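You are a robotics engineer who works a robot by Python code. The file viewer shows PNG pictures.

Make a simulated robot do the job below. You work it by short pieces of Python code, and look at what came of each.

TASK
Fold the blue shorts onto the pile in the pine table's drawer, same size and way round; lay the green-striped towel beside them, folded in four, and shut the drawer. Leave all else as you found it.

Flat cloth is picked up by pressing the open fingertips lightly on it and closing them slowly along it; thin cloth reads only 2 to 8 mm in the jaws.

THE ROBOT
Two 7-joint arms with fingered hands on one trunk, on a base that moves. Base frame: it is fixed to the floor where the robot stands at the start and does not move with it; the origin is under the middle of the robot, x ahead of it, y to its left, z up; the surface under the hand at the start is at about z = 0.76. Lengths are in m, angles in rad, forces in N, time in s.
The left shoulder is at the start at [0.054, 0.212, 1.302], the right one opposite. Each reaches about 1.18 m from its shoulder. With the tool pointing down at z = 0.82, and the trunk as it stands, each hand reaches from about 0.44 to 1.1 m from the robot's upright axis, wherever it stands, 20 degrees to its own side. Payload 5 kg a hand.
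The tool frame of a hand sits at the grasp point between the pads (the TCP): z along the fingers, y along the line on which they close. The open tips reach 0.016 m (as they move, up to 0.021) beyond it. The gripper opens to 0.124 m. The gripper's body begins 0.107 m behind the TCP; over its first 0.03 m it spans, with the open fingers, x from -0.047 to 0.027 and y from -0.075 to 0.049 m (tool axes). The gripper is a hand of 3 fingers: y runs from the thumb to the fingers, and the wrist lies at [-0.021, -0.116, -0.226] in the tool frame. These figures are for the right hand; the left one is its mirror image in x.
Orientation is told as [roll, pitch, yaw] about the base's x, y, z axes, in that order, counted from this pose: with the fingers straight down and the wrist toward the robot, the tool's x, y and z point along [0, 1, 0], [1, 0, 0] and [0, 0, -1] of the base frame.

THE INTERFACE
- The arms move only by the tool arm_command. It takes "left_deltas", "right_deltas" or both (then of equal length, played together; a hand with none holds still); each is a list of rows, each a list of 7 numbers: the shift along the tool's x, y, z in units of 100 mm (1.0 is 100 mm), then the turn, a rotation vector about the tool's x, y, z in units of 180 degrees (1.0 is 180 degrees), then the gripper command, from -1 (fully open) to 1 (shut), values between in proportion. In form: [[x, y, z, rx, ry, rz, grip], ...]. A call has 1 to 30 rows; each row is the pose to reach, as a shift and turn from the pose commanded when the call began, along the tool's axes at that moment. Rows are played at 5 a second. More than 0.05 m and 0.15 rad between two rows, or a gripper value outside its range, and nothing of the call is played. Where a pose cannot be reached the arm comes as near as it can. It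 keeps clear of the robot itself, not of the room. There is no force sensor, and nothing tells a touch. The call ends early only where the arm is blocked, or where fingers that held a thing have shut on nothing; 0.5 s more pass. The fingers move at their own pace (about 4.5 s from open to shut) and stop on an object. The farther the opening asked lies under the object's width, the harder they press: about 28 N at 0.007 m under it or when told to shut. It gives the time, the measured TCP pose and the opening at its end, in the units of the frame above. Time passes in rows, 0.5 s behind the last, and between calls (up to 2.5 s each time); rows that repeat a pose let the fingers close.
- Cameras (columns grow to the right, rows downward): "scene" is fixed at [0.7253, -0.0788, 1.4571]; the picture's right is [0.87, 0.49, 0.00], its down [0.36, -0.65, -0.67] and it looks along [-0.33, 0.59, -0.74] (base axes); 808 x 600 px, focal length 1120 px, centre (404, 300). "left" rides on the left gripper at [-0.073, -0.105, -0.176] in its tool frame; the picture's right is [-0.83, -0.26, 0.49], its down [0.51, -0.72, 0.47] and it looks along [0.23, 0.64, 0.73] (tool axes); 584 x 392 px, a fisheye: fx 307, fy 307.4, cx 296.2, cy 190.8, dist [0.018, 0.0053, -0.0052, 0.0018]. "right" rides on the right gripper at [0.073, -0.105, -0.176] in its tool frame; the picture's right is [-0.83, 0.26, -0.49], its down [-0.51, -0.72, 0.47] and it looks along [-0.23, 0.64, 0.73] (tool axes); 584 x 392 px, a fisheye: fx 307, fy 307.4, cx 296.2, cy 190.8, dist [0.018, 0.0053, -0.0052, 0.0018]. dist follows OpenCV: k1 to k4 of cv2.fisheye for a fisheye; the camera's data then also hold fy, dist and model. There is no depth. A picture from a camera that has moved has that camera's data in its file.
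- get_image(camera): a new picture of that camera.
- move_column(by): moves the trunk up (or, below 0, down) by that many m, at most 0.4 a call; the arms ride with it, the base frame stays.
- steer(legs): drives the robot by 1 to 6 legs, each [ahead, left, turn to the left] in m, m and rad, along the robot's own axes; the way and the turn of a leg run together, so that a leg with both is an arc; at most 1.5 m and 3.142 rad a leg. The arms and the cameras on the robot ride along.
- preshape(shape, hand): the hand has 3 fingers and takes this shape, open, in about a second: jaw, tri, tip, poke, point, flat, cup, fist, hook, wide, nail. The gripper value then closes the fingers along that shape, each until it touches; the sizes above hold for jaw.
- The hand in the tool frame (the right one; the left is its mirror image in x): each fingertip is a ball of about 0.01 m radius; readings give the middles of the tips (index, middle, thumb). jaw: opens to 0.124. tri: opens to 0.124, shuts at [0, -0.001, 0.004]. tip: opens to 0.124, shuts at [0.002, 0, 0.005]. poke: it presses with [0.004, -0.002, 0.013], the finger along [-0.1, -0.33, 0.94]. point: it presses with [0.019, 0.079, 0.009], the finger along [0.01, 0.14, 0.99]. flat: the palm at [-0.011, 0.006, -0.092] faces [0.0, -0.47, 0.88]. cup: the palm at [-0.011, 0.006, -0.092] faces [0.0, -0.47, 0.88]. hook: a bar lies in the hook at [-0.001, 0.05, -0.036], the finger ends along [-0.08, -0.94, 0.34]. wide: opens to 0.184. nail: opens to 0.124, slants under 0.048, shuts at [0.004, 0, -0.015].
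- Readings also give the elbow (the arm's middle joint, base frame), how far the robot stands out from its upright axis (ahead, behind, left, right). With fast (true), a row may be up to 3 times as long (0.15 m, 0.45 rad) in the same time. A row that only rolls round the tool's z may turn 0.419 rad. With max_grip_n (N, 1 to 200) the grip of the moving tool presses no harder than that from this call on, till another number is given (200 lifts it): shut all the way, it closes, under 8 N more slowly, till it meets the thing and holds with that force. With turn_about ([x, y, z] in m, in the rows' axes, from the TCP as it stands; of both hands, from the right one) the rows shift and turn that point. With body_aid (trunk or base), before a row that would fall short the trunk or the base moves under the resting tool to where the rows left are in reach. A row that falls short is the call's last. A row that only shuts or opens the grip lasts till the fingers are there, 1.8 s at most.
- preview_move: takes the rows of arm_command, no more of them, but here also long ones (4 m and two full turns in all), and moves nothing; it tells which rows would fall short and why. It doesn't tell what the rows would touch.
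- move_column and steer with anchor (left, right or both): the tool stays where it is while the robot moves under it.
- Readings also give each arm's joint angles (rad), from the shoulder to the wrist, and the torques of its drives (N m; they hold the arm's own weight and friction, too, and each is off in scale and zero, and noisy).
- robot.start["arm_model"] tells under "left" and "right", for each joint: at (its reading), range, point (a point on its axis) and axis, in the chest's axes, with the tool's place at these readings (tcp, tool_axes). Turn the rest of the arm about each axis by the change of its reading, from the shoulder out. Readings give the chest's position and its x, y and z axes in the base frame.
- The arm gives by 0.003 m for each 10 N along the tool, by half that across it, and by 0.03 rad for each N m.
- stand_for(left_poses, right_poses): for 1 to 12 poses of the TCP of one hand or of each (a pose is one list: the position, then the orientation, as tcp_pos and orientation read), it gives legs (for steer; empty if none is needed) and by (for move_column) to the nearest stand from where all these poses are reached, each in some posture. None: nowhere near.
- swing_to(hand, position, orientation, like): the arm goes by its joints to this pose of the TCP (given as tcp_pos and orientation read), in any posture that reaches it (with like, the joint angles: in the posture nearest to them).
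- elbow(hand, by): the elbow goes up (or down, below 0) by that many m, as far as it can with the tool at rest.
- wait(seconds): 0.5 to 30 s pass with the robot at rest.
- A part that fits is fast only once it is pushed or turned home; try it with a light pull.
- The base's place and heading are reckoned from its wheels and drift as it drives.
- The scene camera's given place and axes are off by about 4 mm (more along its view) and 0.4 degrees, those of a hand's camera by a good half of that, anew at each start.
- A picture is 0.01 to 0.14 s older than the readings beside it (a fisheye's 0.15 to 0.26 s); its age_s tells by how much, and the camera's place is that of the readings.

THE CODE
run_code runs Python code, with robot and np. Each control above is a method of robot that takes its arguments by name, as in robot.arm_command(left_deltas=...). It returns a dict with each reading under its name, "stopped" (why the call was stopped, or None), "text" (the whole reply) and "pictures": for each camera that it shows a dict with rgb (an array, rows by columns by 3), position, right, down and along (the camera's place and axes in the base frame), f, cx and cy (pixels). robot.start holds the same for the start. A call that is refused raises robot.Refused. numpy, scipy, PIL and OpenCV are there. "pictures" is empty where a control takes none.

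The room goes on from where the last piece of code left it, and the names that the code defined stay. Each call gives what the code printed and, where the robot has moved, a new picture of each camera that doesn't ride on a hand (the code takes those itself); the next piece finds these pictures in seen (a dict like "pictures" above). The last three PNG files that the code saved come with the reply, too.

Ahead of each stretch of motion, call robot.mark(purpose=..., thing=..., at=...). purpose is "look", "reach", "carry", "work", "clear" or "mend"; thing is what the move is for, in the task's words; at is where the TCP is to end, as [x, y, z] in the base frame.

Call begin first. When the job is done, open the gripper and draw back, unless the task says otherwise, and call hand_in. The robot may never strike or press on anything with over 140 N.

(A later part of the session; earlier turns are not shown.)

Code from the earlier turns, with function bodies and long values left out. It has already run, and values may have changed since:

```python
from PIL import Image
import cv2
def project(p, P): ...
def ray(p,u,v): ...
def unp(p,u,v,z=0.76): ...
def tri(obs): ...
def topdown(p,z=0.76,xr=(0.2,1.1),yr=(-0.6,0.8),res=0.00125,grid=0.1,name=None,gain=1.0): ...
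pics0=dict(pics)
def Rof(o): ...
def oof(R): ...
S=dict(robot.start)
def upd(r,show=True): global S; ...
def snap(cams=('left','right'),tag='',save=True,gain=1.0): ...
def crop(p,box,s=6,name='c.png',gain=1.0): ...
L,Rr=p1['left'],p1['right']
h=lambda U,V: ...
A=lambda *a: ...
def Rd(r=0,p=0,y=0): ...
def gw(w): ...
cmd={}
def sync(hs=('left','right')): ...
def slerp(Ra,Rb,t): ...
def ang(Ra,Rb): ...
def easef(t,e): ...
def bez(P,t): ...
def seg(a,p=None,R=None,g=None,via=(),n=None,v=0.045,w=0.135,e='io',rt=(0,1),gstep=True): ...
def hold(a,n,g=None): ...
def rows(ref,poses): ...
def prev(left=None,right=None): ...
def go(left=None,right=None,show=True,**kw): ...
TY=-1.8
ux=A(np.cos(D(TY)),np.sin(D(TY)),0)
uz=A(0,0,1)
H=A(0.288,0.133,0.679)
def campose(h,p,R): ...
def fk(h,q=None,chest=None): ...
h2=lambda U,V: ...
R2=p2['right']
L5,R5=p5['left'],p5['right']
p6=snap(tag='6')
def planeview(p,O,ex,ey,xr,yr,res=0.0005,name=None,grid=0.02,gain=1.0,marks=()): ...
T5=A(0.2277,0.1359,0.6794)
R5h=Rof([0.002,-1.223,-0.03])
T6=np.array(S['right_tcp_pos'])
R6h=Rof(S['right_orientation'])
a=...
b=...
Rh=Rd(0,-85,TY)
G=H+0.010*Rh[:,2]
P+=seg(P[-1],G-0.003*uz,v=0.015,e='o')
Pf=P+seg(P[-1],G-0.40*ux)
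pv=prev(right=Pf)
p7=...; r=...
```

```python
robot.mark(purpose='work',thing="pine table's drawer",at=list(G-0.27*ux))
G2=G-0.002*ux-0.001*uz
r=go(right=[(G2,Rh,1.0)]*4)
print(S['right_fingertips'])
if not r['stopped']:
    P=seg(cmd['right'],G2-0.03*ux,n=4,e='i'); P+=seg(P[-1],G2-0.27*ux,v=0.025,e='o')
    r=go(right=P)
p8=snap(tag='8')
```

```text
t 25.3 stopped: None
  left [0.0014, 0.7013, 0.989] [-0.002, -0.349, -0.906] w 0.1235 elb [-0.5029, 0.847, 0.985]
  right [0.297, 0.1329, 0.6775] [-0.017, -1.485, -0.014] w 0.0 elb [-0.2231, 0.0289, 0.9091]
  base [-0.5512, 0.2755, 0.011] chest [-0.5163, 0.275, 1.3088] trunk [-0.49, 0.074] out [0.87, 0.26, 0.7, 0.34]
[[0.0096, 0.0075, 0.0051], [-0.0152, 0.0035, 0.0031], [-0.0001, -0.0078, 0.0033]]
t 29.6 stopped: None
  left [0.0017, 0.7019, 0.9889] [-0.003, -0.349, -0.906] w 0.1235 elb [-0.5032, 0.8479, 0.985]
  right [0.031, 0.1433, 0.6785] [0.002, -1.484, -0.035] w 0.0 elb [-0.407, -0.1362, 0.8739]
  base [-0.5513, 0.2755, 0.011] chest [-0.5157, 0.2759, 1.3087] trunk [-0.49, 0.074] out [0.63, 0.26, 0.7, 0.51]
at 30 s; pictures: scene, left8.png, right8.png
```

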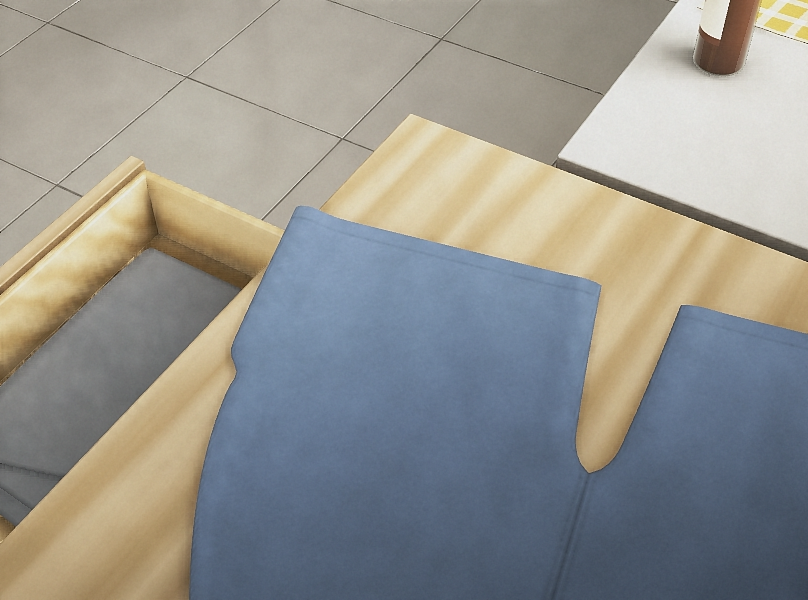

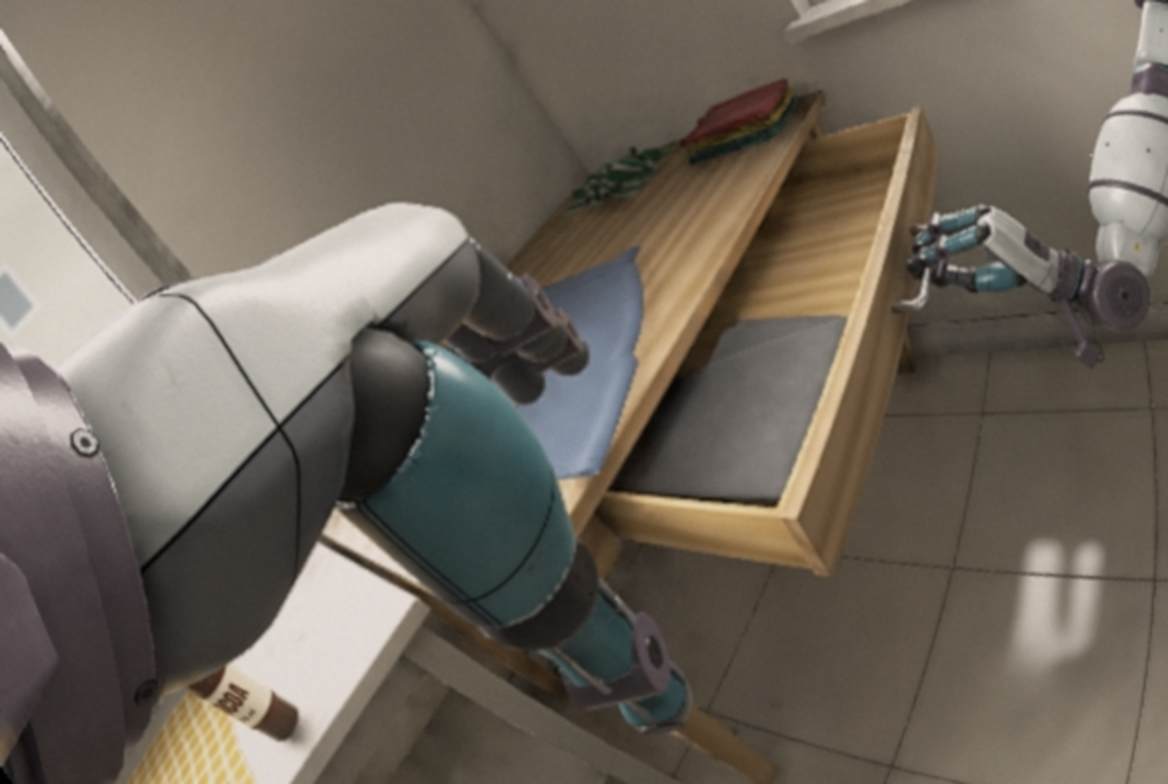

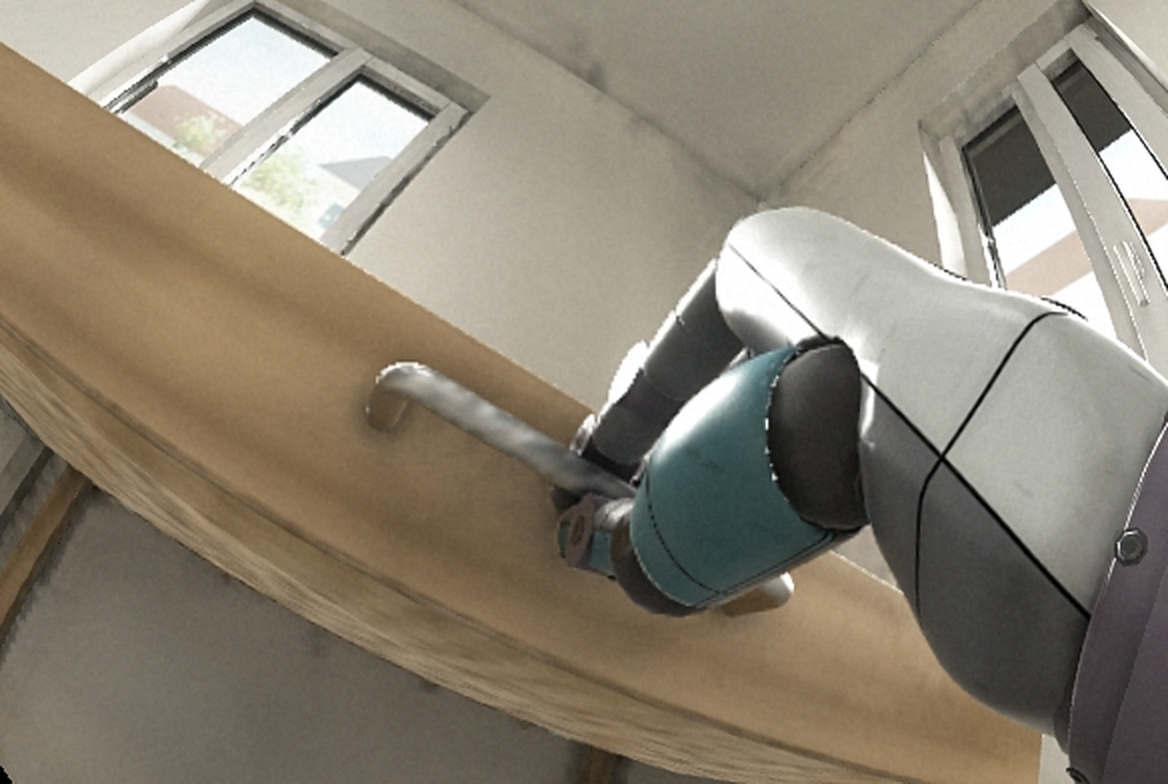

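```python
sc8=seen['scene']; L8=p8['left']
for nm,a,b in [('drawer FL top',(133,156),h2(790,514)),('inner FL top',(147,171),h2(778,505))]:
    print(nm,tri([(sc8,*a),(L8,*b)]))
a=topdown(sc8,z=0.66,xr=(0,0.4),yr=(0.0,0.6),res=0.001,grid=0.05)
b=topdown(L8,z=0.66,xr=(0,0.4),yr=(0.0,0.6),res=0.001,grid=0.05,gain=1.5)
Image.fromarray(np.hstack([a,b])).save('c.png')
crop(L8,(290,130,450,270),s=6,name='d.png',gain=1.6)
crop(sc8,(0,140,300,560),s=2,name='e.png',gain=1.2)
```

```text
drawer FL top (array([0.079, 0.533, 0.732]), [0.0018054535987284677, 0.0018054535987283313])
inner FL top (array([0.098, 0.524, 0.728]), [0.001401161500992944, 0.0014011615009931206])
at 30 s; pictures: c.png, d.png, e.png
```

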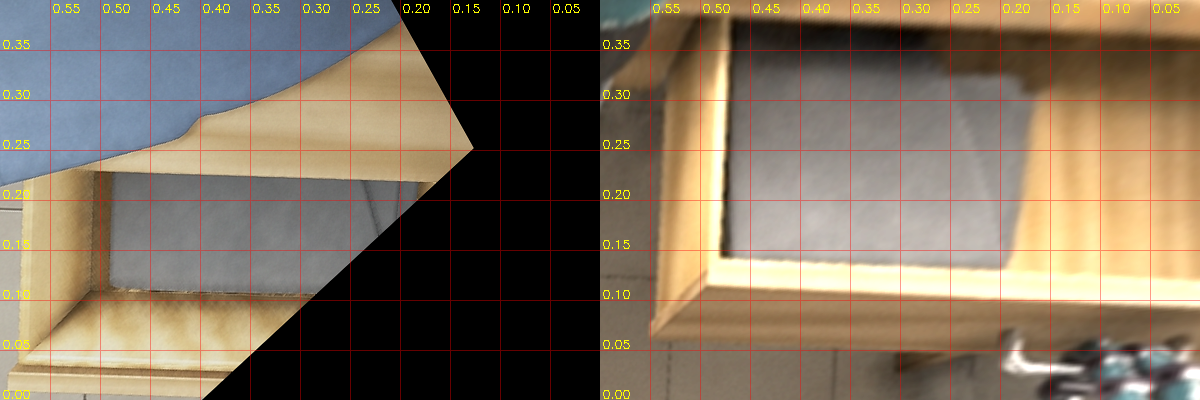

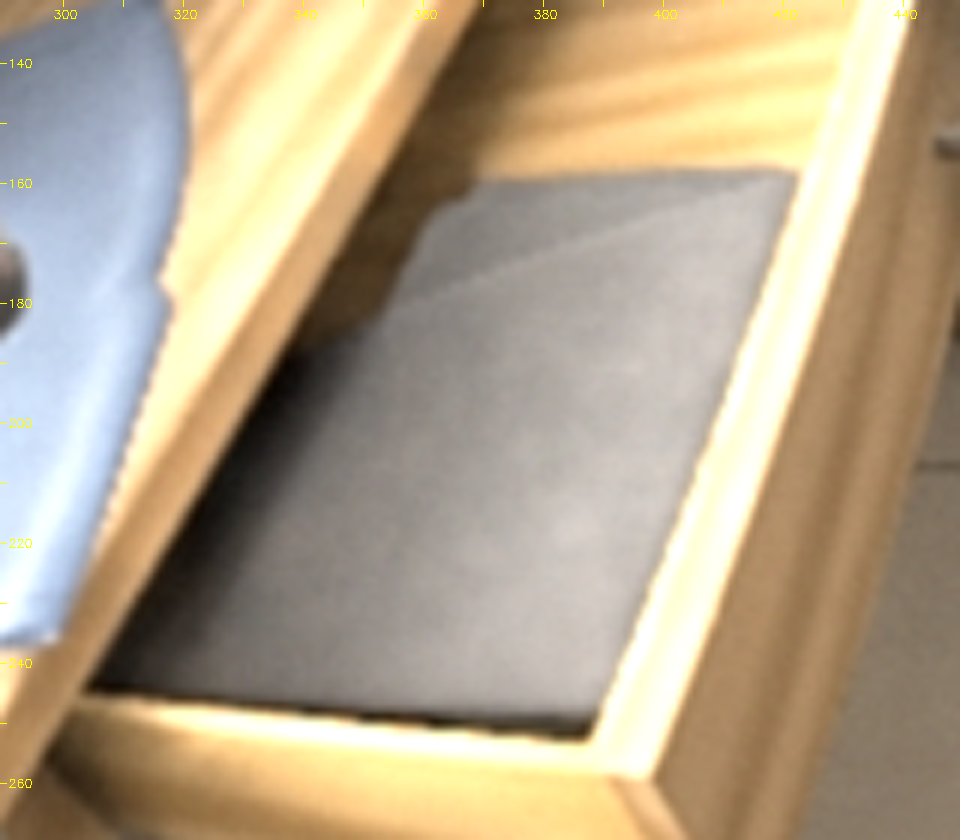

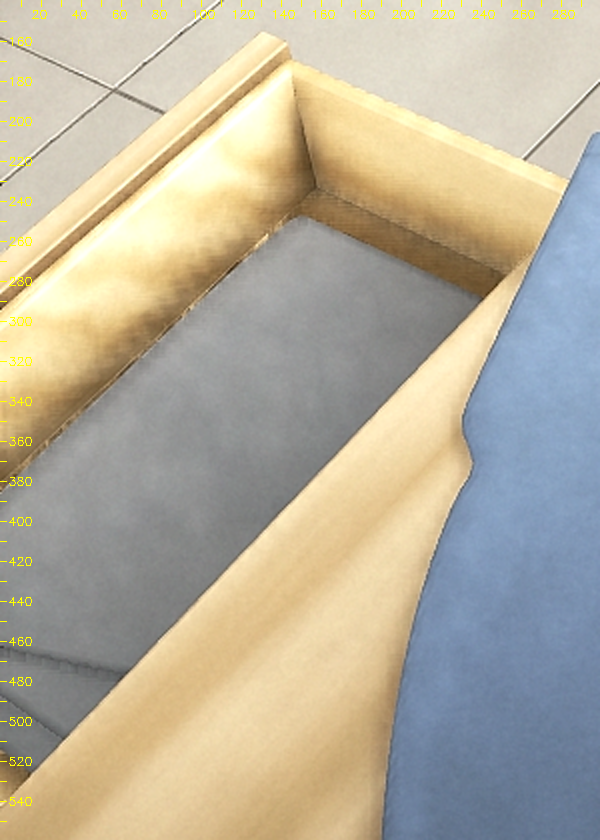

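```python
R8=p8['right'];R7=p7['right']
print(R7['position'],R8['position'])
crop(R8,(0,130,330,392),s=3,name='c.png',gain=1.4); crop(R7,(0,130,330,392),s=3,name='d.png',gain=1.4)
for cam,pts_ in((R8,[(93,482),(250,596),(430,683),(600,745)]),(R7,[(45,443),(200,556),(350,643),(600,752)])):
    for z in(0.632,0.637):
        print(z,[unp(cam,*h2(*a),z) for a in pts_])
```

```text
[0.115 0.211 0.583] [-0.15   0.223  0.589]
0.632 [array([0.463, 0.44 , 0.632]), array([0.61 , 0.26 , 0.632]), array([0.518, 0.046, 0.632]), array([ 0.444, -0.131,  0.632])]
0.637 [array([0.534, 0.465, 0.637]), array([0.698, 0.264, 0.637]), array([0.594, 0.026, 0.637]), array([ 0.513, -0.172,  0.637])]
0.632 [array([0.692, 0.479, 0.632]), array([0.713, 0.3  , 0.632]), array([0.727, 0.138, 0.632]), array([ 0.777, -0.185,  0.632])]
0.637 [array([0.75 , 0.507, 0.637]), array([0.773, 0.309, 0.637]), array([0.789, 0.131, 0.637]), array([ 0.844, -0.225,  0.637])]
at 30 s; pictures: c.png, d.png
```

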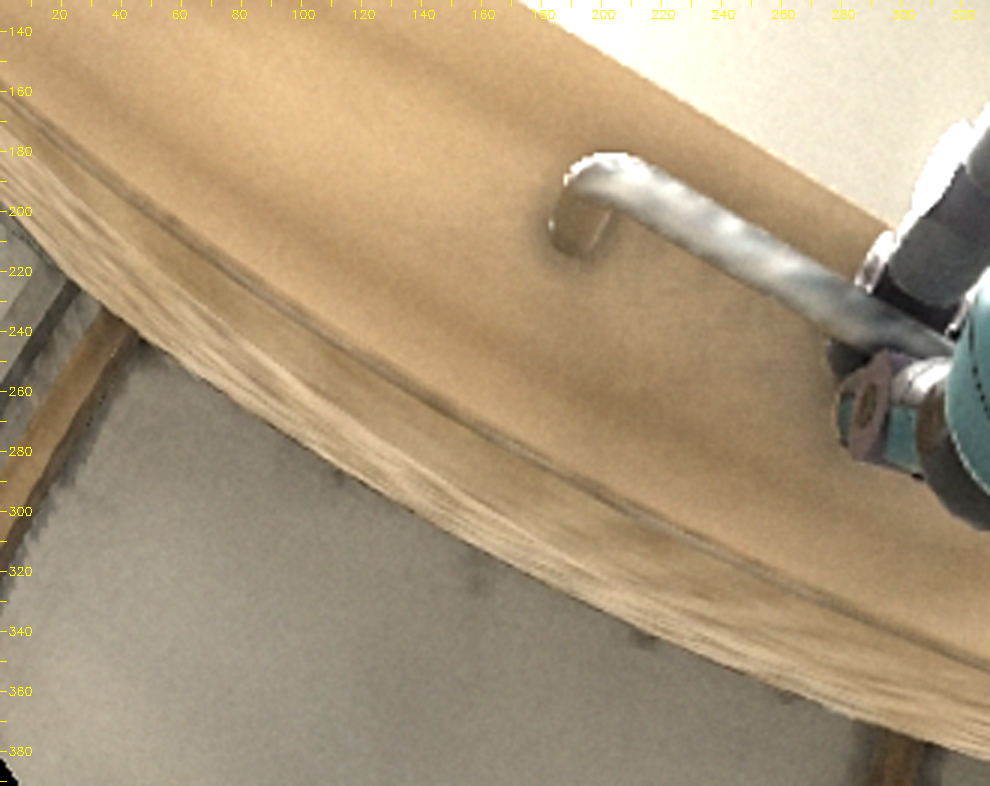

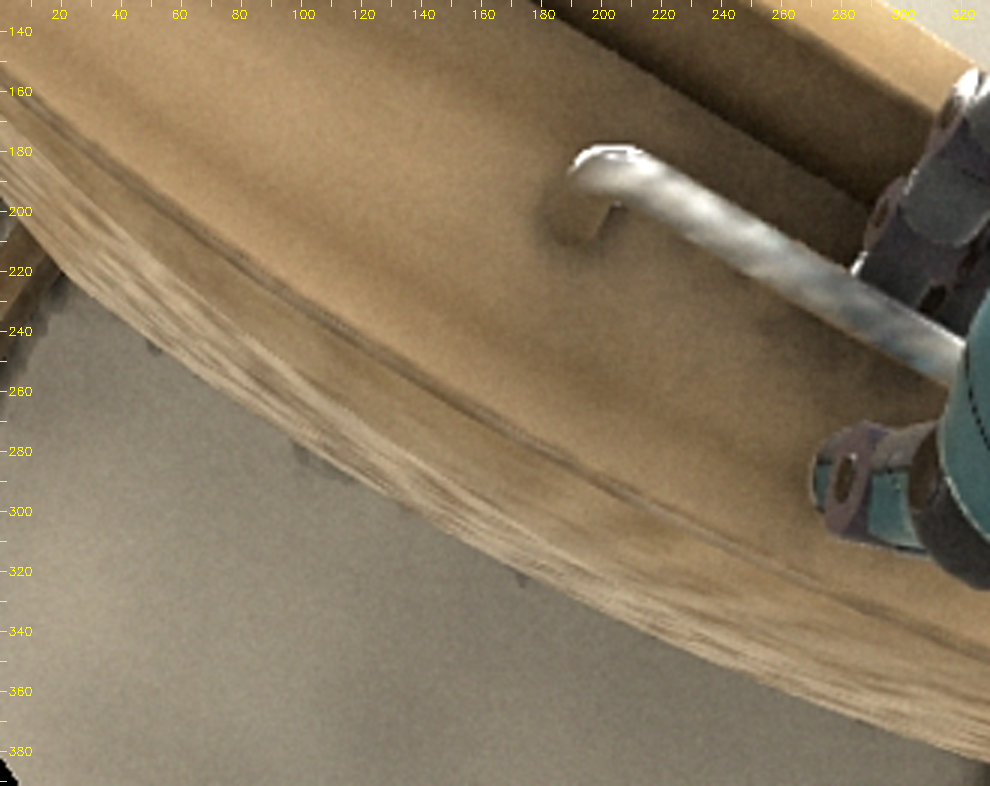

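```python
robot.mark(purpose='work',thing="pine table's drawer",at=list(G2-0.39*ux))
PL=seg(cmd['left'],A(0.03,0.47,0.94),Rd(0,0,0))
r=go(left=PL,right=seg(cmd['right'],G2-0.33*ux,n=len(PL),e='lin'))
lag=lambda h:np.array(S[h+'_tcp_pos'])-cmd[h][0]
print('lag',lag('right'),S['right_joint torques'])
for d_ in(0.36,0.39):
    if r['stopped'] or lag('right')[0]>0.010: break
    r=go(right=seg(cmd['right'],G2-d_*ux,n=3,e='lin'))
    print('lag',lag('right'),S['right_joint torques'])
p9=snap(['left'],tag='9')
topdown(p9['left'],z=0.66,xr=(-0.1,0.45),yr=(-0.3,0.6),res=0.0008,grid=0.05,name='c.png',gain=1.2)
```

```text
t 32.0 stopped: None
  left [0.0312, 0.4716, 0.939] [-0.002, 0.004, 0.007] w 0.1237 elb [-0.3618, 0.719, 0.9049]
  right [-0.0288, 0.1456, 0.6786] [0.016, -1.484, -0.05] w 0.0 elb [-0.4399, -0.151, 0.8751]
  base [-0.5513, 0.2755, 0.011] chest [-0.5152, 0.2758, 1.3083] trunk [-0.49, 0.074] out [0.68, 0.26, 0.53, 0.52]
lag [0.005 0.002 0.001] [4.69, 11.48, 3.44, 11.14, -0.48, -2.67, -0.3]
t 33.1 stopped: None
  left [0.0314, 0.4716, 0.9393] [-0.002, 0.002, 0.003] w 0.1237 elb [-0.361, 0.719, 0.9051]
  right [-0.0597, 0.1467, 0.6785] [0.028, -1.484, -0.061] w 0.0 elb [-0.457, -0.156, 0.8768]
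  base [-0.5513, 0.2755, 0.011] chest [-0.5159, 0.2759, 1.3083] trunk [-0.49, 0.074] out [0.68, 0.26, 0.53, 0.53]
lag [0.004 0.003 0.001] [2.84, 12.1, 2.48, 10.6, -0.03, -2.34, -0.29]
t 34.0 stopped: None
  left [0.0334, 0.4717, 0.9379] [-0.002, 0.003, 0.003] w 0.1237 elb [-0.361, 0.719, 0.9051]
  right [-0.0823, 0.1474, 0.6784] [0.021, -1.482, -0.056] w 0.0 elb [-0.469, -0.1611, 0.878]
  base [-0.551, 0.2755, 0.011] chest [-0.5135, 0.2763, 1.3086] trunk [-0.49, 0.074] out [0.68, 0.26, 0.53, 0.53]
lag [0.012 0.002 0.001] [-7.23, 12.23, -2.49, 9.54, -0.55, -3.01, -0.23]
at 34 s; pictures: scene, left9.png, c.png
```

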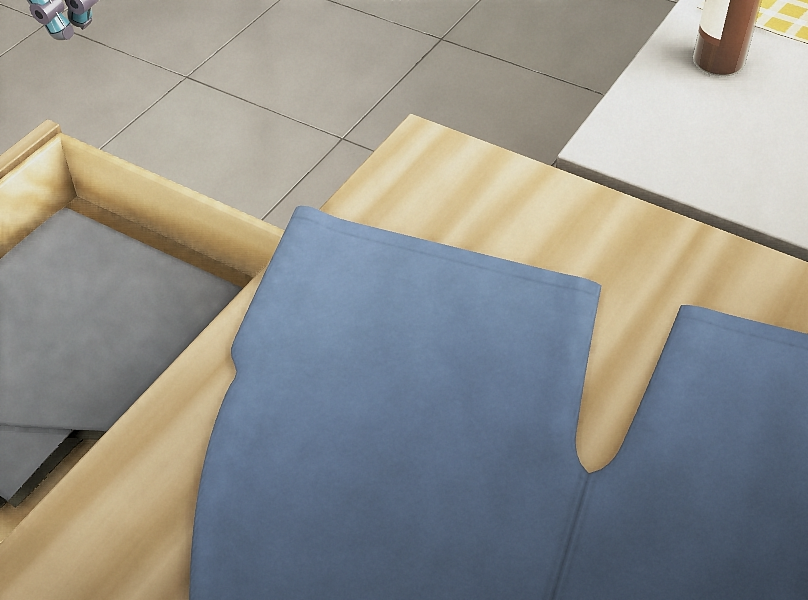

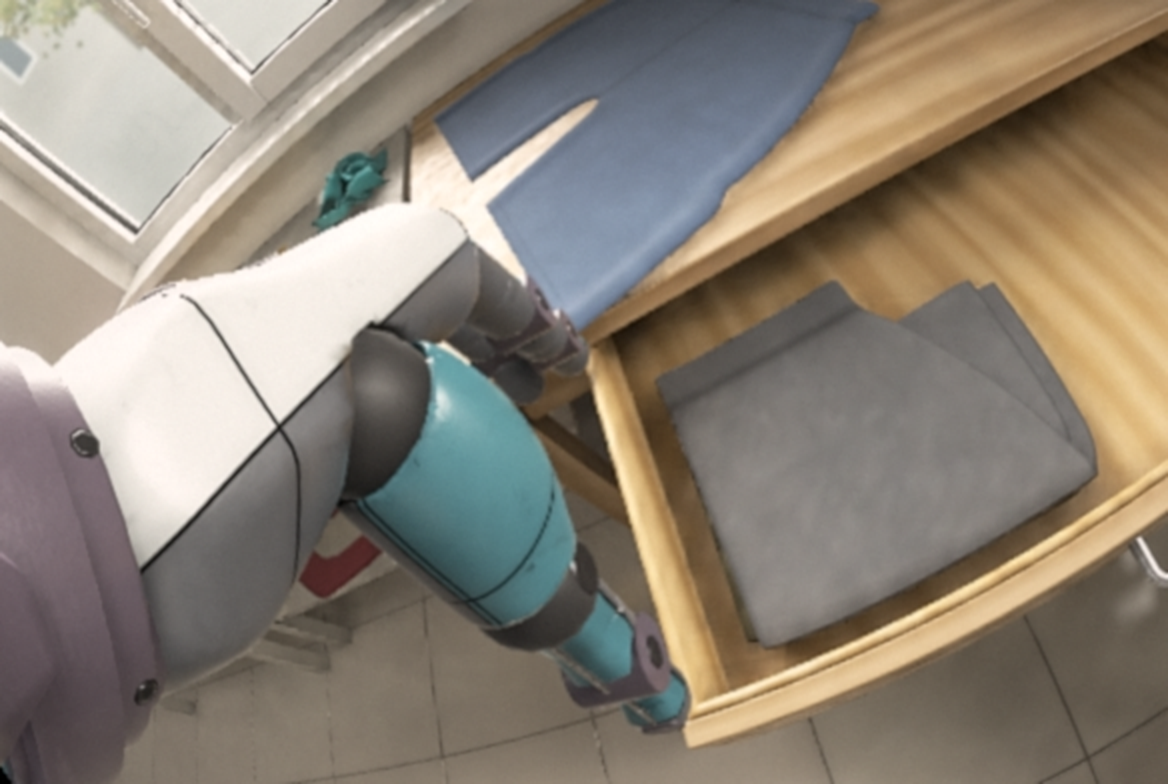

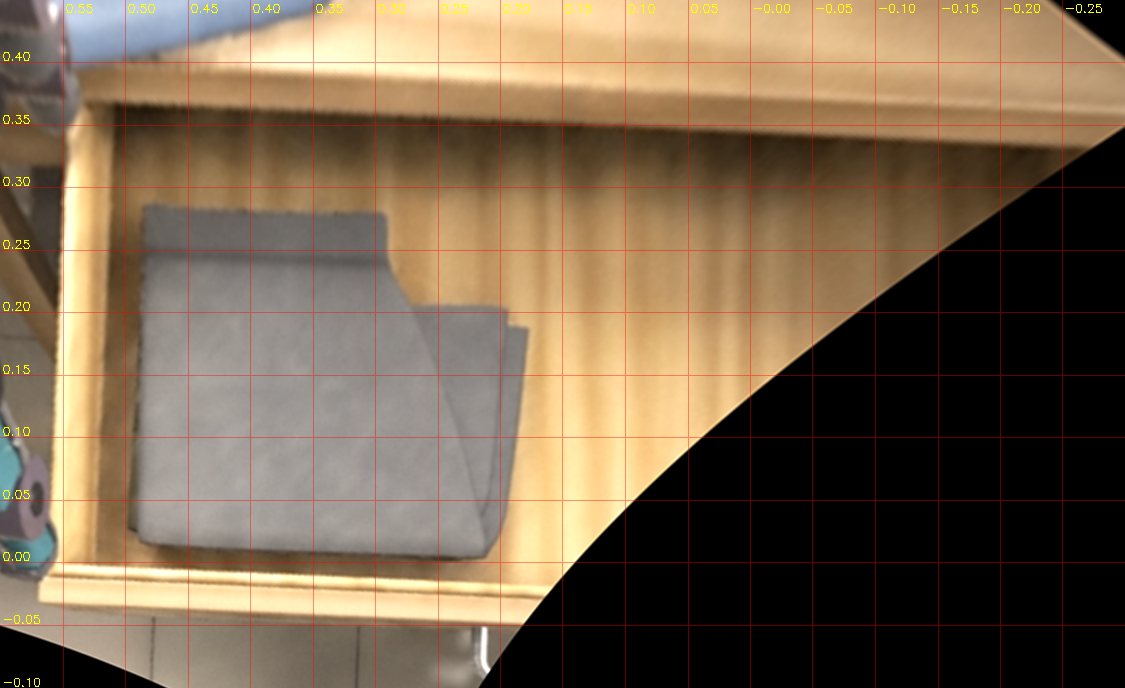

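```python
sc9=seen['scene']; L9=p9['left']
for nm,a,b in [('pile FL',(66,208),h2(765,646)),('hem corner',(9,501),h2(969,281)),('notch',(75,431),h2(900,322)),('floor FL',(77,197),h2(729,690)),('front top L',(52,120),h2(688,747))]:
    print(nm,tri([(sc9,*a),(L9,*b)]))
for nm,b in [('wb L',(657,379)),('wb R',(836,280)),('wb R2',(858,307)),('FR',(1093,474)),('FL',(765,646)),('hem',(969,281)),('hem2',(994,283))]:
    print(nm,unp(L9,*h2(*b),0.665))
# shorts outline
Lz=pics0['left'];Rz=pics0['right'];scz=seen['scene']
print('near hem outer',unp(scz,298,206,0.768),'near hem inner',unp(scz,601,284,0.764),'far hem inner',unp(scz,681,305,0.764),'crotch',unp(scz,590,473,0.764),'seam',unp(scz,551,599,0.768))
print('far hem outer',tri([(Rz,*h2(67,14)),(L9,*h2(434,120)),(L,*h2(480,94))]))
print('far waist',tri([(Rz,*h2(504,321)),(Lz,*h2(961,59)),(Rr,*h2(660,72))]))
print('near waist',tri([(Rr,*h2(637,246)),(L9,*h2(877,9)),(R2,*h2(613,304))]))
print('seam top',tri([(Rz,*h2(325,555)),(Lz,*h2(1090,190))]))
print('sill end',[Lz['position']+ray(Lz,*h2(598,98))*t for t in(0.5,0.55,0.6,0.65)])
print('wall', tri([(Rz,*h2(152,0)),(Rz,*h2(640,300))]) if 0 else '', unp(Rz,*h2(300,88),0.76),unp(Rz,*h2(640,300),0.76))
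crop(L9,(310,120,570,340),s=4,name='c.png',gain=1.5)
crop(sc9,(0,380,160,560),s=5,name='d.png',gain=1.5)
```

```text
pile FL (array([0.016, 0.485, 0.673]), [0.00036476683217937704, 0.0003647668321792645])
hem corner (array([0.199, 0.196, 0.663]), [0.00020222942965112444, 0.00020222942965106026])
notch (array([0.201, 0.273, 0.666]), [0.0031525002574432984, 0.0031525002574433365])
floor FL (array([-0.002,  0.522,  0.654]), [0.004688692689241096, 0.004688692689241219])
front top L (array([-0.037,  0.543,  0.726]), [0.0013688022210657568, 0.001368802221065703])
wb L [0.281 0.482 0.665]
wb R [0.273 0.292 0.665]
wb R2 [0.235 0.292 0.665]
FR [0.005 0.217 0.665]
FL [0.018 0.486 0.665]
hem [0.198 0.197 0.665]
hem2 [0.183 0.18  0.665]
near hem outer [0.282 0.52  0.768] near hem inner [0.556 0.567 0.764] far hem inner [0.623 0.577 0.764] crotch [0.622 0.387 0.764] seam [0.638 0.279 0.768]
far hem outer (array([0.89 , 0.618, 0.767]), [0.009908858381730147, 0.0017634701524777228, 0.008827052379610876])
far waist (array([0.853, 0.137, 0.773]), [0.0032945715765169137, 0.0024645766768475706, 0.002577139687322233])
near waist (array([0.477, 0.073, 0.765]), [0.0009955304745597766, 0.0012914591105058783, 0.0003417962810915977])
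seam top (array([0.657, 0.167, 0.766]), [0.001542772367988485, 0.0015427723679883715])
sill end [array([0.875, 0.46 , 0.912]), array([0.92 , 0.458, 0.89 ]), array([0.964, 0.457, 0.867]), array([1.009, 0.456, 0.844])]
wall  [0.973 0.397 0.76 ] [0.971 0.044 0.76 ]
at 34 s; pictures: c.png, d.png
```

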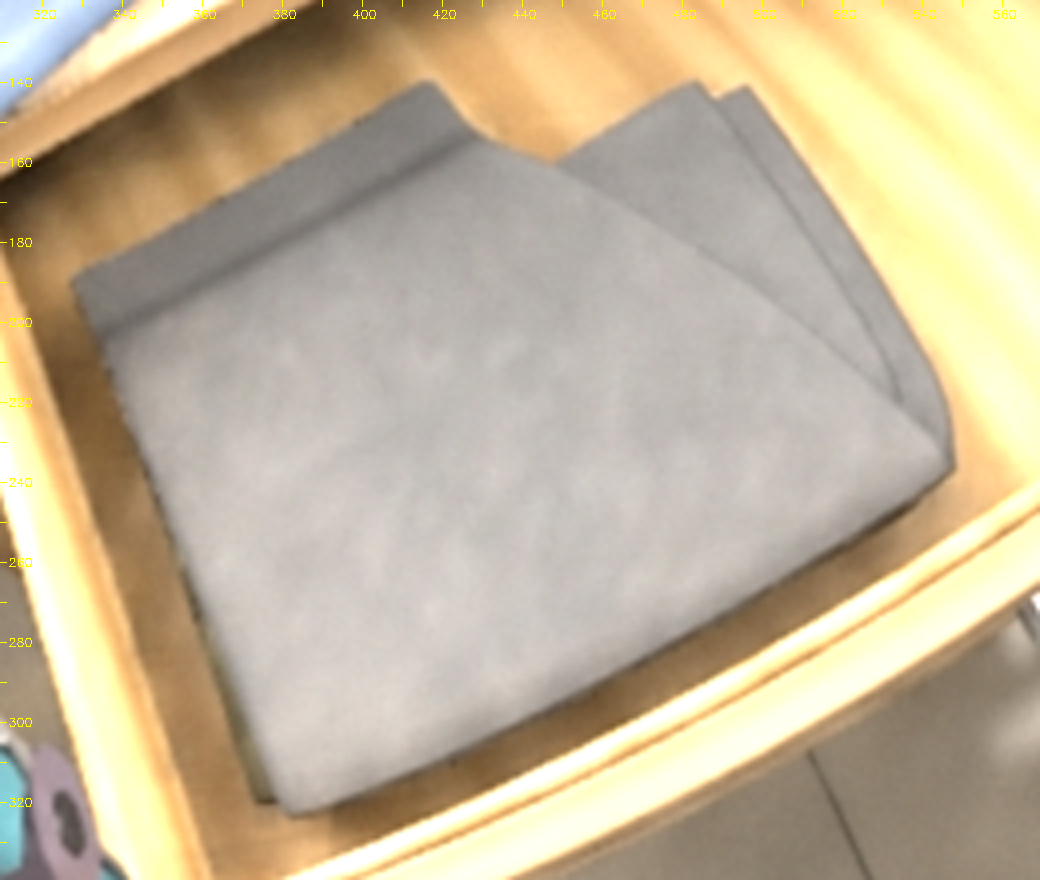

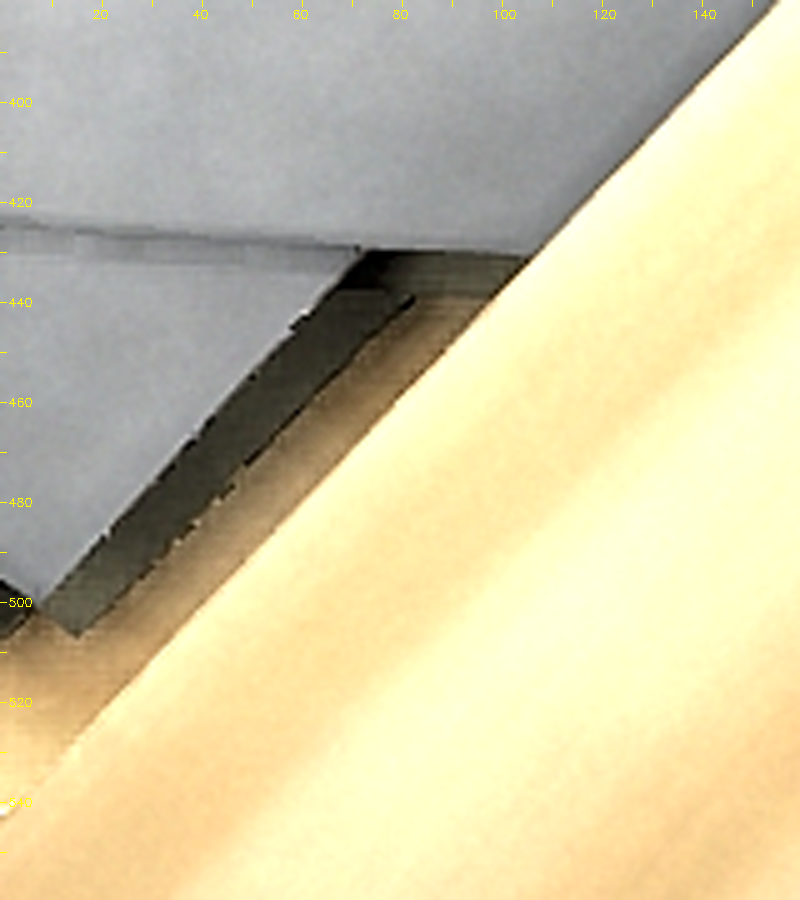

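```python
np.set_printoptions(precision=3,suppress=True)
PILE=dict(FL=A(0.016,0.486),FR=A(0.005,0.217),wbL=A(0.279,0.483),wbR=A(0.271,0.293),hem=A(0.198,0.196),z=0.668,handle_x=-0.0823)
sync(['right'])
a=cmd['right']
Prel=[(a[0],a[1],gw(0.035))]*3
Prel+=seg(Prel[-1],a[0]-0.04*ux,n=2,e='i')
Prel+=seg(Prel[-1],A(0.22,0.12,0.88),Rd(0,0,25),gw(0.07),via=[A(-0.15,0.147,0.86),A(0.0,0.14,0.9)],e='o',rt=(0.05,0.9))
print(len(Prel)); prev(right=Prel)
sh=A(-0.17,0,0)
for lean in(0,10,20,30):
    print('lean',lean)
    l=[(A(0.34,0.47,0.775)+sh,Rd(0,0,10),1),(A(0.06,0.5,0.95)+sh,Rd(0,-20,0),1),(A(0.28,0.5,1.03)+sh,Rd(0,0,0),1),(A(0.58,0.5,0.79)+sh,Rd(0,lean,0),1)]
    rr=[(A(0.48,0.16,0.775)+sh,Rd(0,0,25),1),(A(0.11,0.16,0.87)+sh,Rd(0,-20,15),1),(A(0.27,0.16,0.95)+sh,Rd(0,0,5),1),(A(0.46,0.16,0.79)+sh,Rd(0,lean,-10),1)]
    prev(left=l,right=rr)
m=np.maximum(topdown(p9['left'],z=0.768,xr=(0.22,0.72),yr=(0.0,0.62),res=0.0007,grid=0.05),0)
m2=topdown(Rr,z=0.768,xr=(0.22,0.72),yr=(0.0,0.62),res=0.0007,grid=0.05,name='d.png')
topdown(seen['scene'],z=0.768,xr=(0.22,0.72),yr=(0.0,0.62),res=0.0007,grid=0.05,name='e.png')
Image.fromarray(m).save('c.png')
```

```text
26
every row is in reach
right fingertips at the last pose, as now bent (base frame): [[0.211, 0.129, 0.873], [0.216, 0.105, 0.876], [0.202, 0.116, 0.877]]
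lean 0
left hand would fall short: row 2, 3 (row 2: joint 4 at its end (1 is at the shoulder); short by 0.082 m and 0.105 rad; another posture of the arm reaches the last pose; with body_aid the robot looks for a place from which the rows are in reach)
left fingertips at the last pose, as now bent (base frame): [[0.482, 0.493, 0.785], [0.483, 0.518, 0.784], [0.339, 0.501, 0.787]]
right fingertips at the last pose, as now bent (base frame): [[0.286, 0.166, 0.783], [0.276, 0.143, 0.786], [0.271, 0.16, 0.787]]
lean 10
left hand would fall short: row 2, 3 (row 2: joint 4 at its end (1 is at the shoulder); short by 0.082 m and 0.105 rad; another posture of the arm reaches the last pose; with body_aid the robot looks for a place from which the rows are in reach)
left fingertips at the last pose, as now bent (base frame): [[0.48, 0.493, 0.773], [0.481, 0.518, 0.771], [0.34, 0.501, 0.8]]
right fingertips at the last pose, as now bent (base frame): [[0.285, 0.166, 0.782], [0.276, 0.143, 0.786], [0.271, 0.16, 0.789]]
lean 20
left hand would fall short: row 2, 3 (row 2: joint 4 at its end (1 is at the shoulder); short by 0.082 m and 0.105 rad; another posture of the arm reaches the last pose; with body_aid the robot looks for a place from which the rows are in reach)
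left fingertips at the last pose, as now bent (base frame): [[0.476, 0.493, 0.761], [0.477, 0.518, 0.76], [0.342, 0.501, 0.812]]
right fingertips at the last pose, as now bent (base frame): [[0.284, 0.166, 0.781], [0.275, 0.143, 0.786], [0.271, 0.16, 0.79]]
lean 30
left hand would fall short: row 2, 3, 4 (row 2: joint 4 at its end (1 is at the shoulder); short by 0.082 m and 0.105 rad; the last pose is in reach with the trunk moved by -0.1 m; with body_aid the robot looks for a place from which the rows are in reach)
left fingertips at the last pose, as now bent (base frame): [[0.47, 0.492, 0.75], [0.471, 0.517, 0.749], [0.347, 0.502, 0.823]]
right fingertips at the last pose, as now bent (base frame): [[0.282, 0.167, 0.781], [0.275, 0.144, 0.786], [0.271, 0.16, 0.791]]
at 34 s; pictures: scene, d.png, e.png, c.png
```

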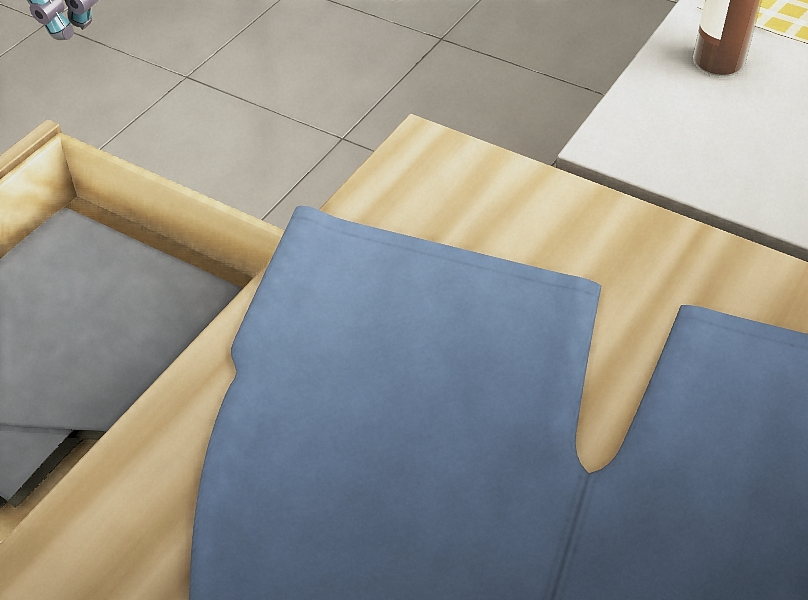

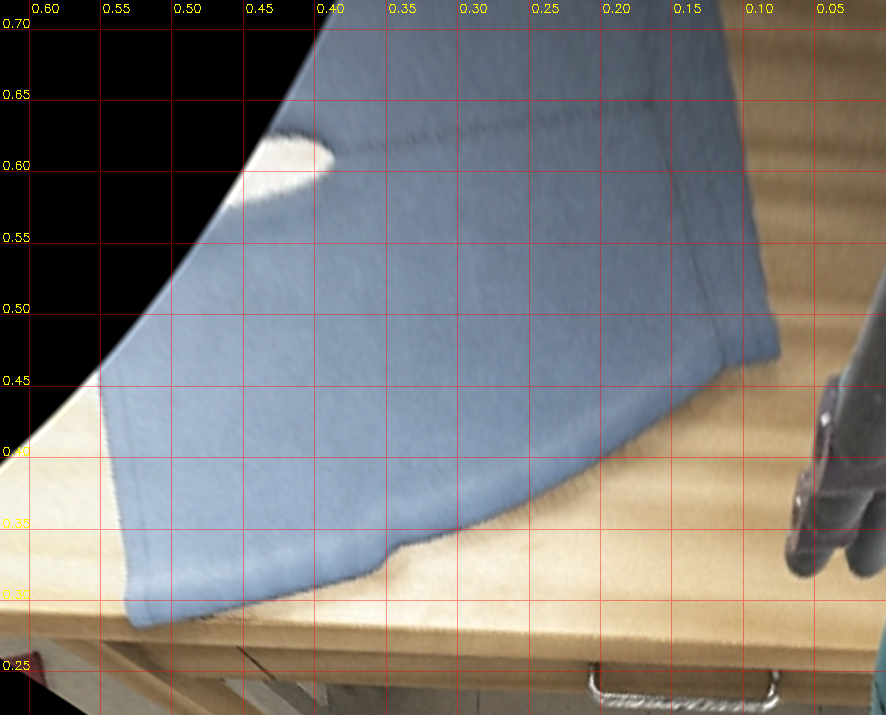

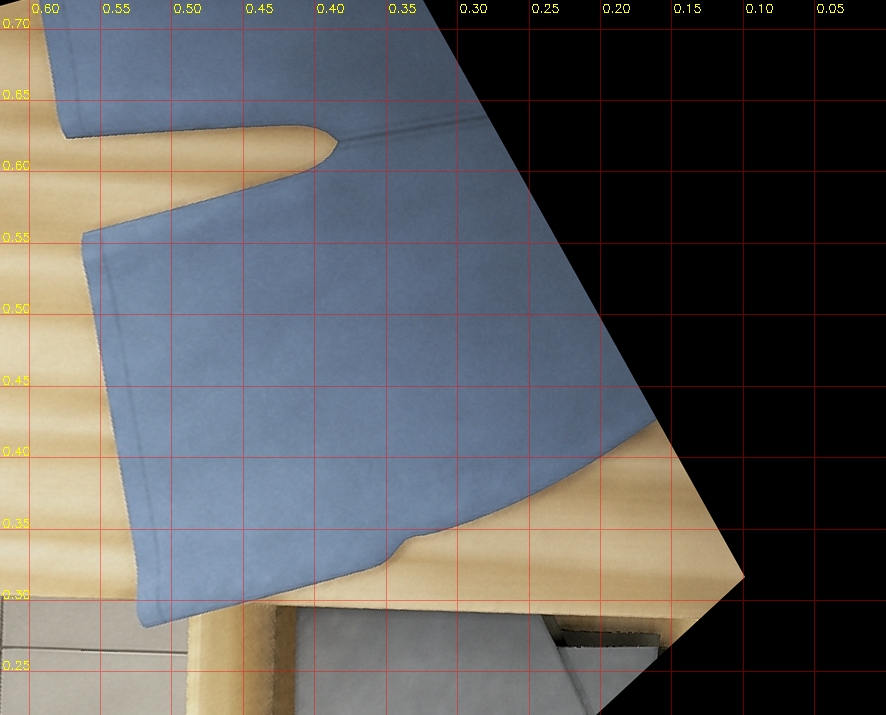

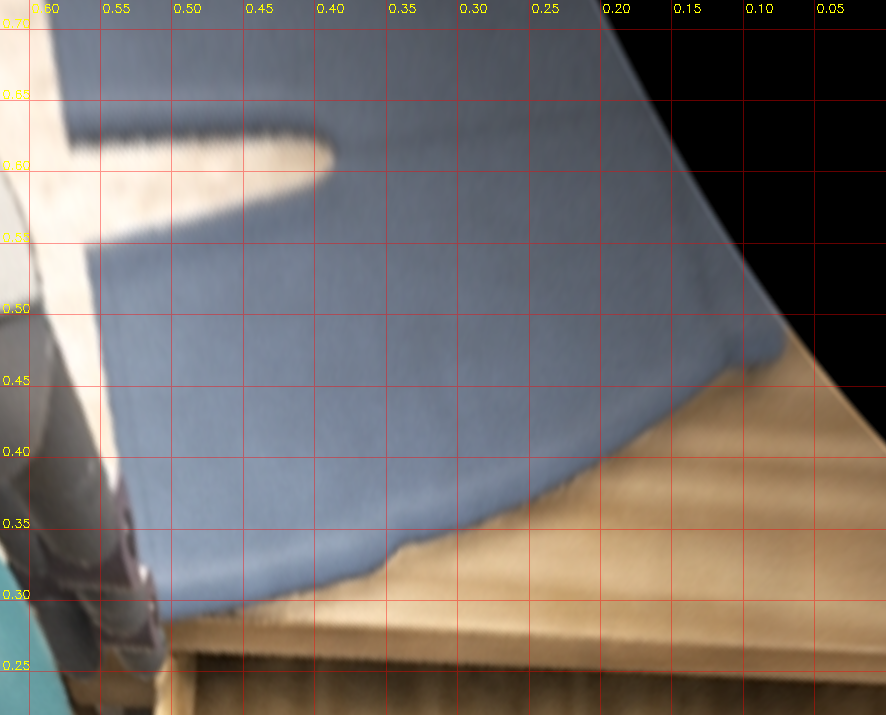

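```python
robot.mark(purpose='clear',thing="pine table's drawer",at=[0.28,0.12,0.86])
a=cmd['right']
Prel=[(a[0],a[1],gw(0.035))]*3
Prel+=seg(Prel[-1],a[0]-0.04*ux,n=2,e='i')
Prel+=seg(Prel[-1],A(0.28,0.125,0.86),Rd(0,0,25),gw(0.045),via=[A(-0.15,0.147,0.86),A(0.0,0.14,0.92)],e='o',rt=(0.05,0.9))
PL=hold(cmd['left'],8)+seg(cmd['left'],A(0.15,0.46,0.86),Rd(0,0,14),gw(0.045),n=len(Prel)-8)
pv=prev(left=PL,right=Prel)
if 'every row' in pv['text']:
    r=go(left=PL,right=Prel)
    if not r['stopped']:
        robot.mark(purpose='reach',thing="blue shorts",at=[0.445,0.125,0.86])
        r=upd(robot.steer(legs=[[0.16,0,0]])); sync()
p10=snap(tag='10')
```

```text
every row is in reach
left fingertips at the last pose, as now bent (base frame): [[0.222, 0.47, 0.855], [0.217, 0.494, 0.854], [0.081, 0.444, 0.858]]
right fingertips at the last pose, as now bent (base frame): [[0.271, 0.134, 0.853], [0.276, 0.11, 0.857], [0.262, 0.121, 0.857]]
t 41.0 stopped: None
  left [0.1511, 0.461, 0.859] [0.0, 0.005, 0.241] w 0.0448 elb [-0.3118, 0.654, 0.8931]
  right [0.2681, 0.1248, 0.8597] [-0.004, 0.0, 0.443] w 0.044 elb [-0.1639, -0.229, 1.1169]
  base [-0.5513, 0.2755, 0.011] chest [-0.5165, 0.275, 1.309] trunk [-0.49, 0.074] out [0.9, 0.26, 0.47, 0.6]
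t 43.0 stopped: None
  left [0.3095, 0.4609, 0.86] [-0.002, 0.003, 0.239] w 0.045 elb [-0.1522, 0.655, 0.893]
  right [0.4259, 0.1241, 0.8603] [-0.004, -0.002, 0.442] w 0.044 elb [-0.0067, -0.229, 1.1171]
  base [-0.3953, 0.275, 0.005] chest [-0.3588, 0.2759, 1.309] trunk [-0.49, 0.073] out [0.9, 0.26, 0.47, 0.6]
at 43 s; pictures: scene, left10.png, right10.png
```

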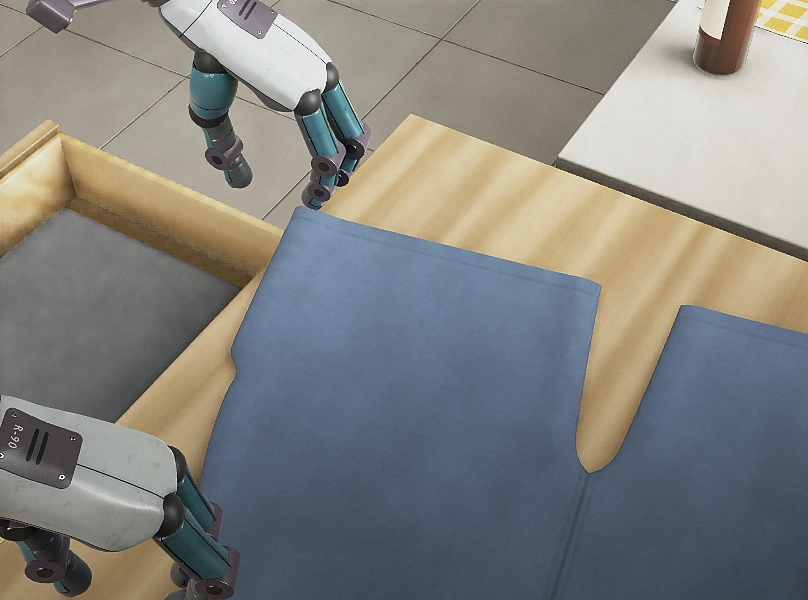

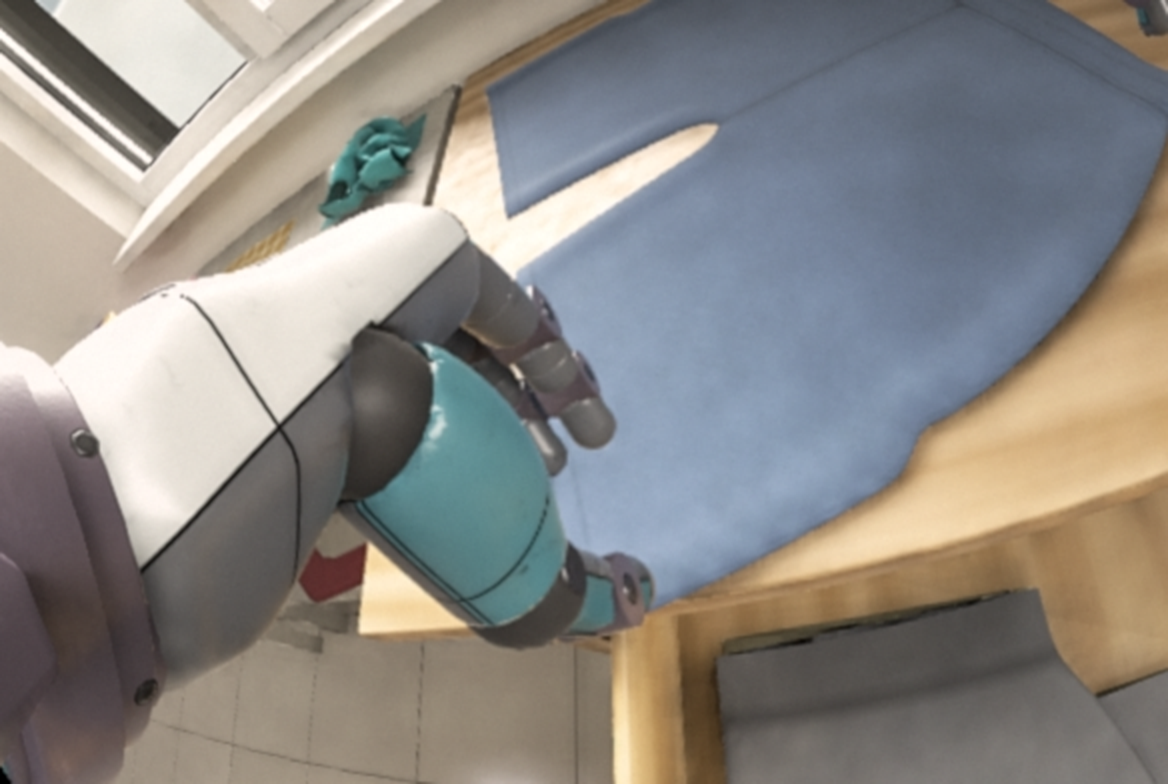

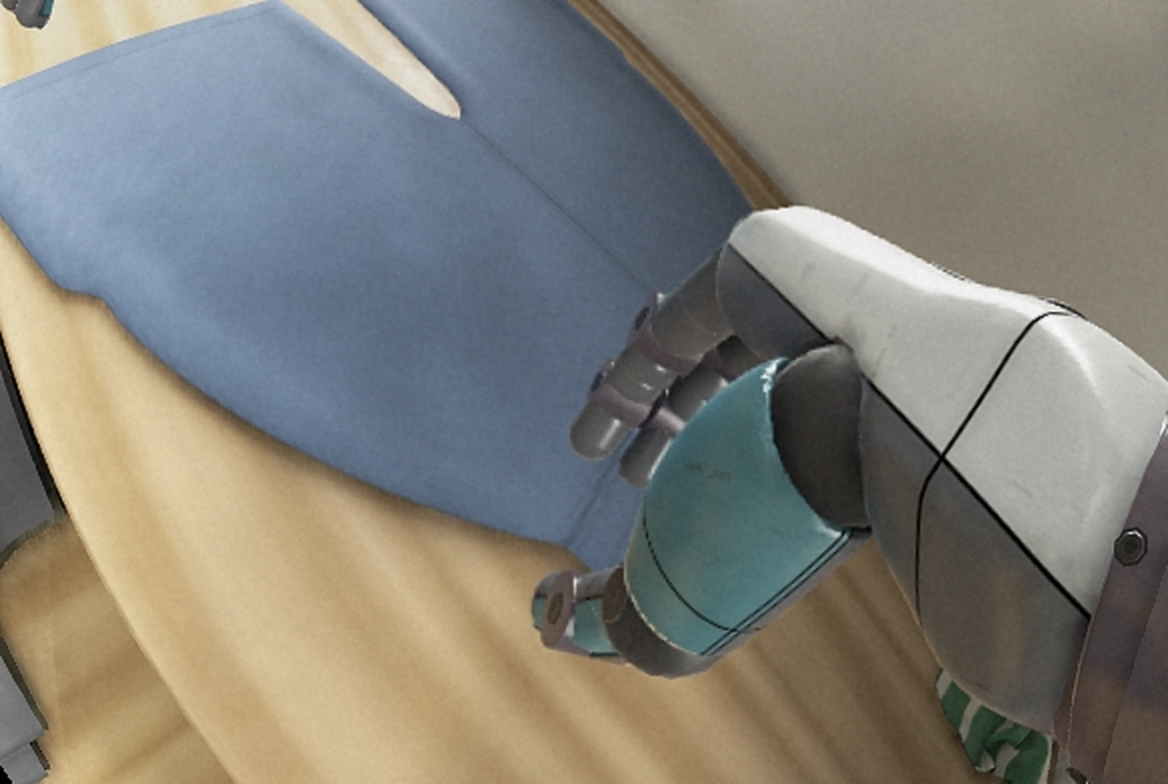

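```python
print(S['right_joint angles'],S['left_joint angles'])
L10,R10=p10['left'],p10['right']; sc=seen['scene']
print('crotch',tri([(L10,*h2(718,124)),(R10,*h2(461,119)),(sc,590,473)]))
print('notch',tri([(L10,*h2(921,431)),(R10,*h2(103,299))]))
print('waistband start',tri([(L10,*h2(1166,124)),(R10,*h2(568,547))]))
print('table corner',tri([(L10,*h2(359,632)),(sc,411,113)]))
print('left thumb',project(sc,np.array(S['left_tcp_pos'])+Rof(S['left_orientation'])@np.array(S['left_fingertips'][2])), 'seen (238,175)')
a=topdown(L10,z=0.765,xr=(0.22,0.56),yr=(0.3,0.7),res=0.0007,grid=0.02)
b=topdown(R10,z=0.765,xr=(0.22,0.56),yr=(0.0,0.4),res=0.0007,grid=0.02)
Image.fromarray(np.hstack([a,b])).save('c.png')
```

```text
[1.395, 0.735, -1.229, 1.567, 0.923, -0.927, 0.424] [0.726, 0.384, -0.401, 1.95, 0.108, -1.609, 0.682]
crotch (array([0.62 , 0.386, 0.766]), [0.002032405674081917, 0.002780127812792968, 0.0013831560920584012])
notch (array([0.338, 0.339, 0.771]), [0.001743486039132646, 0.0017434860391326724])
waistband start (array([0.467, 0.109, 0.765]), [0.001033932072298254, 0.001033932072298442])
table corner (array([0.305, 0.689, 0.766]), [0.000817272353053496, 0.0008172723530535999])
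left thumb [241.025 173.055] seen (238,175)
at 43 s; pictures: c.png
```

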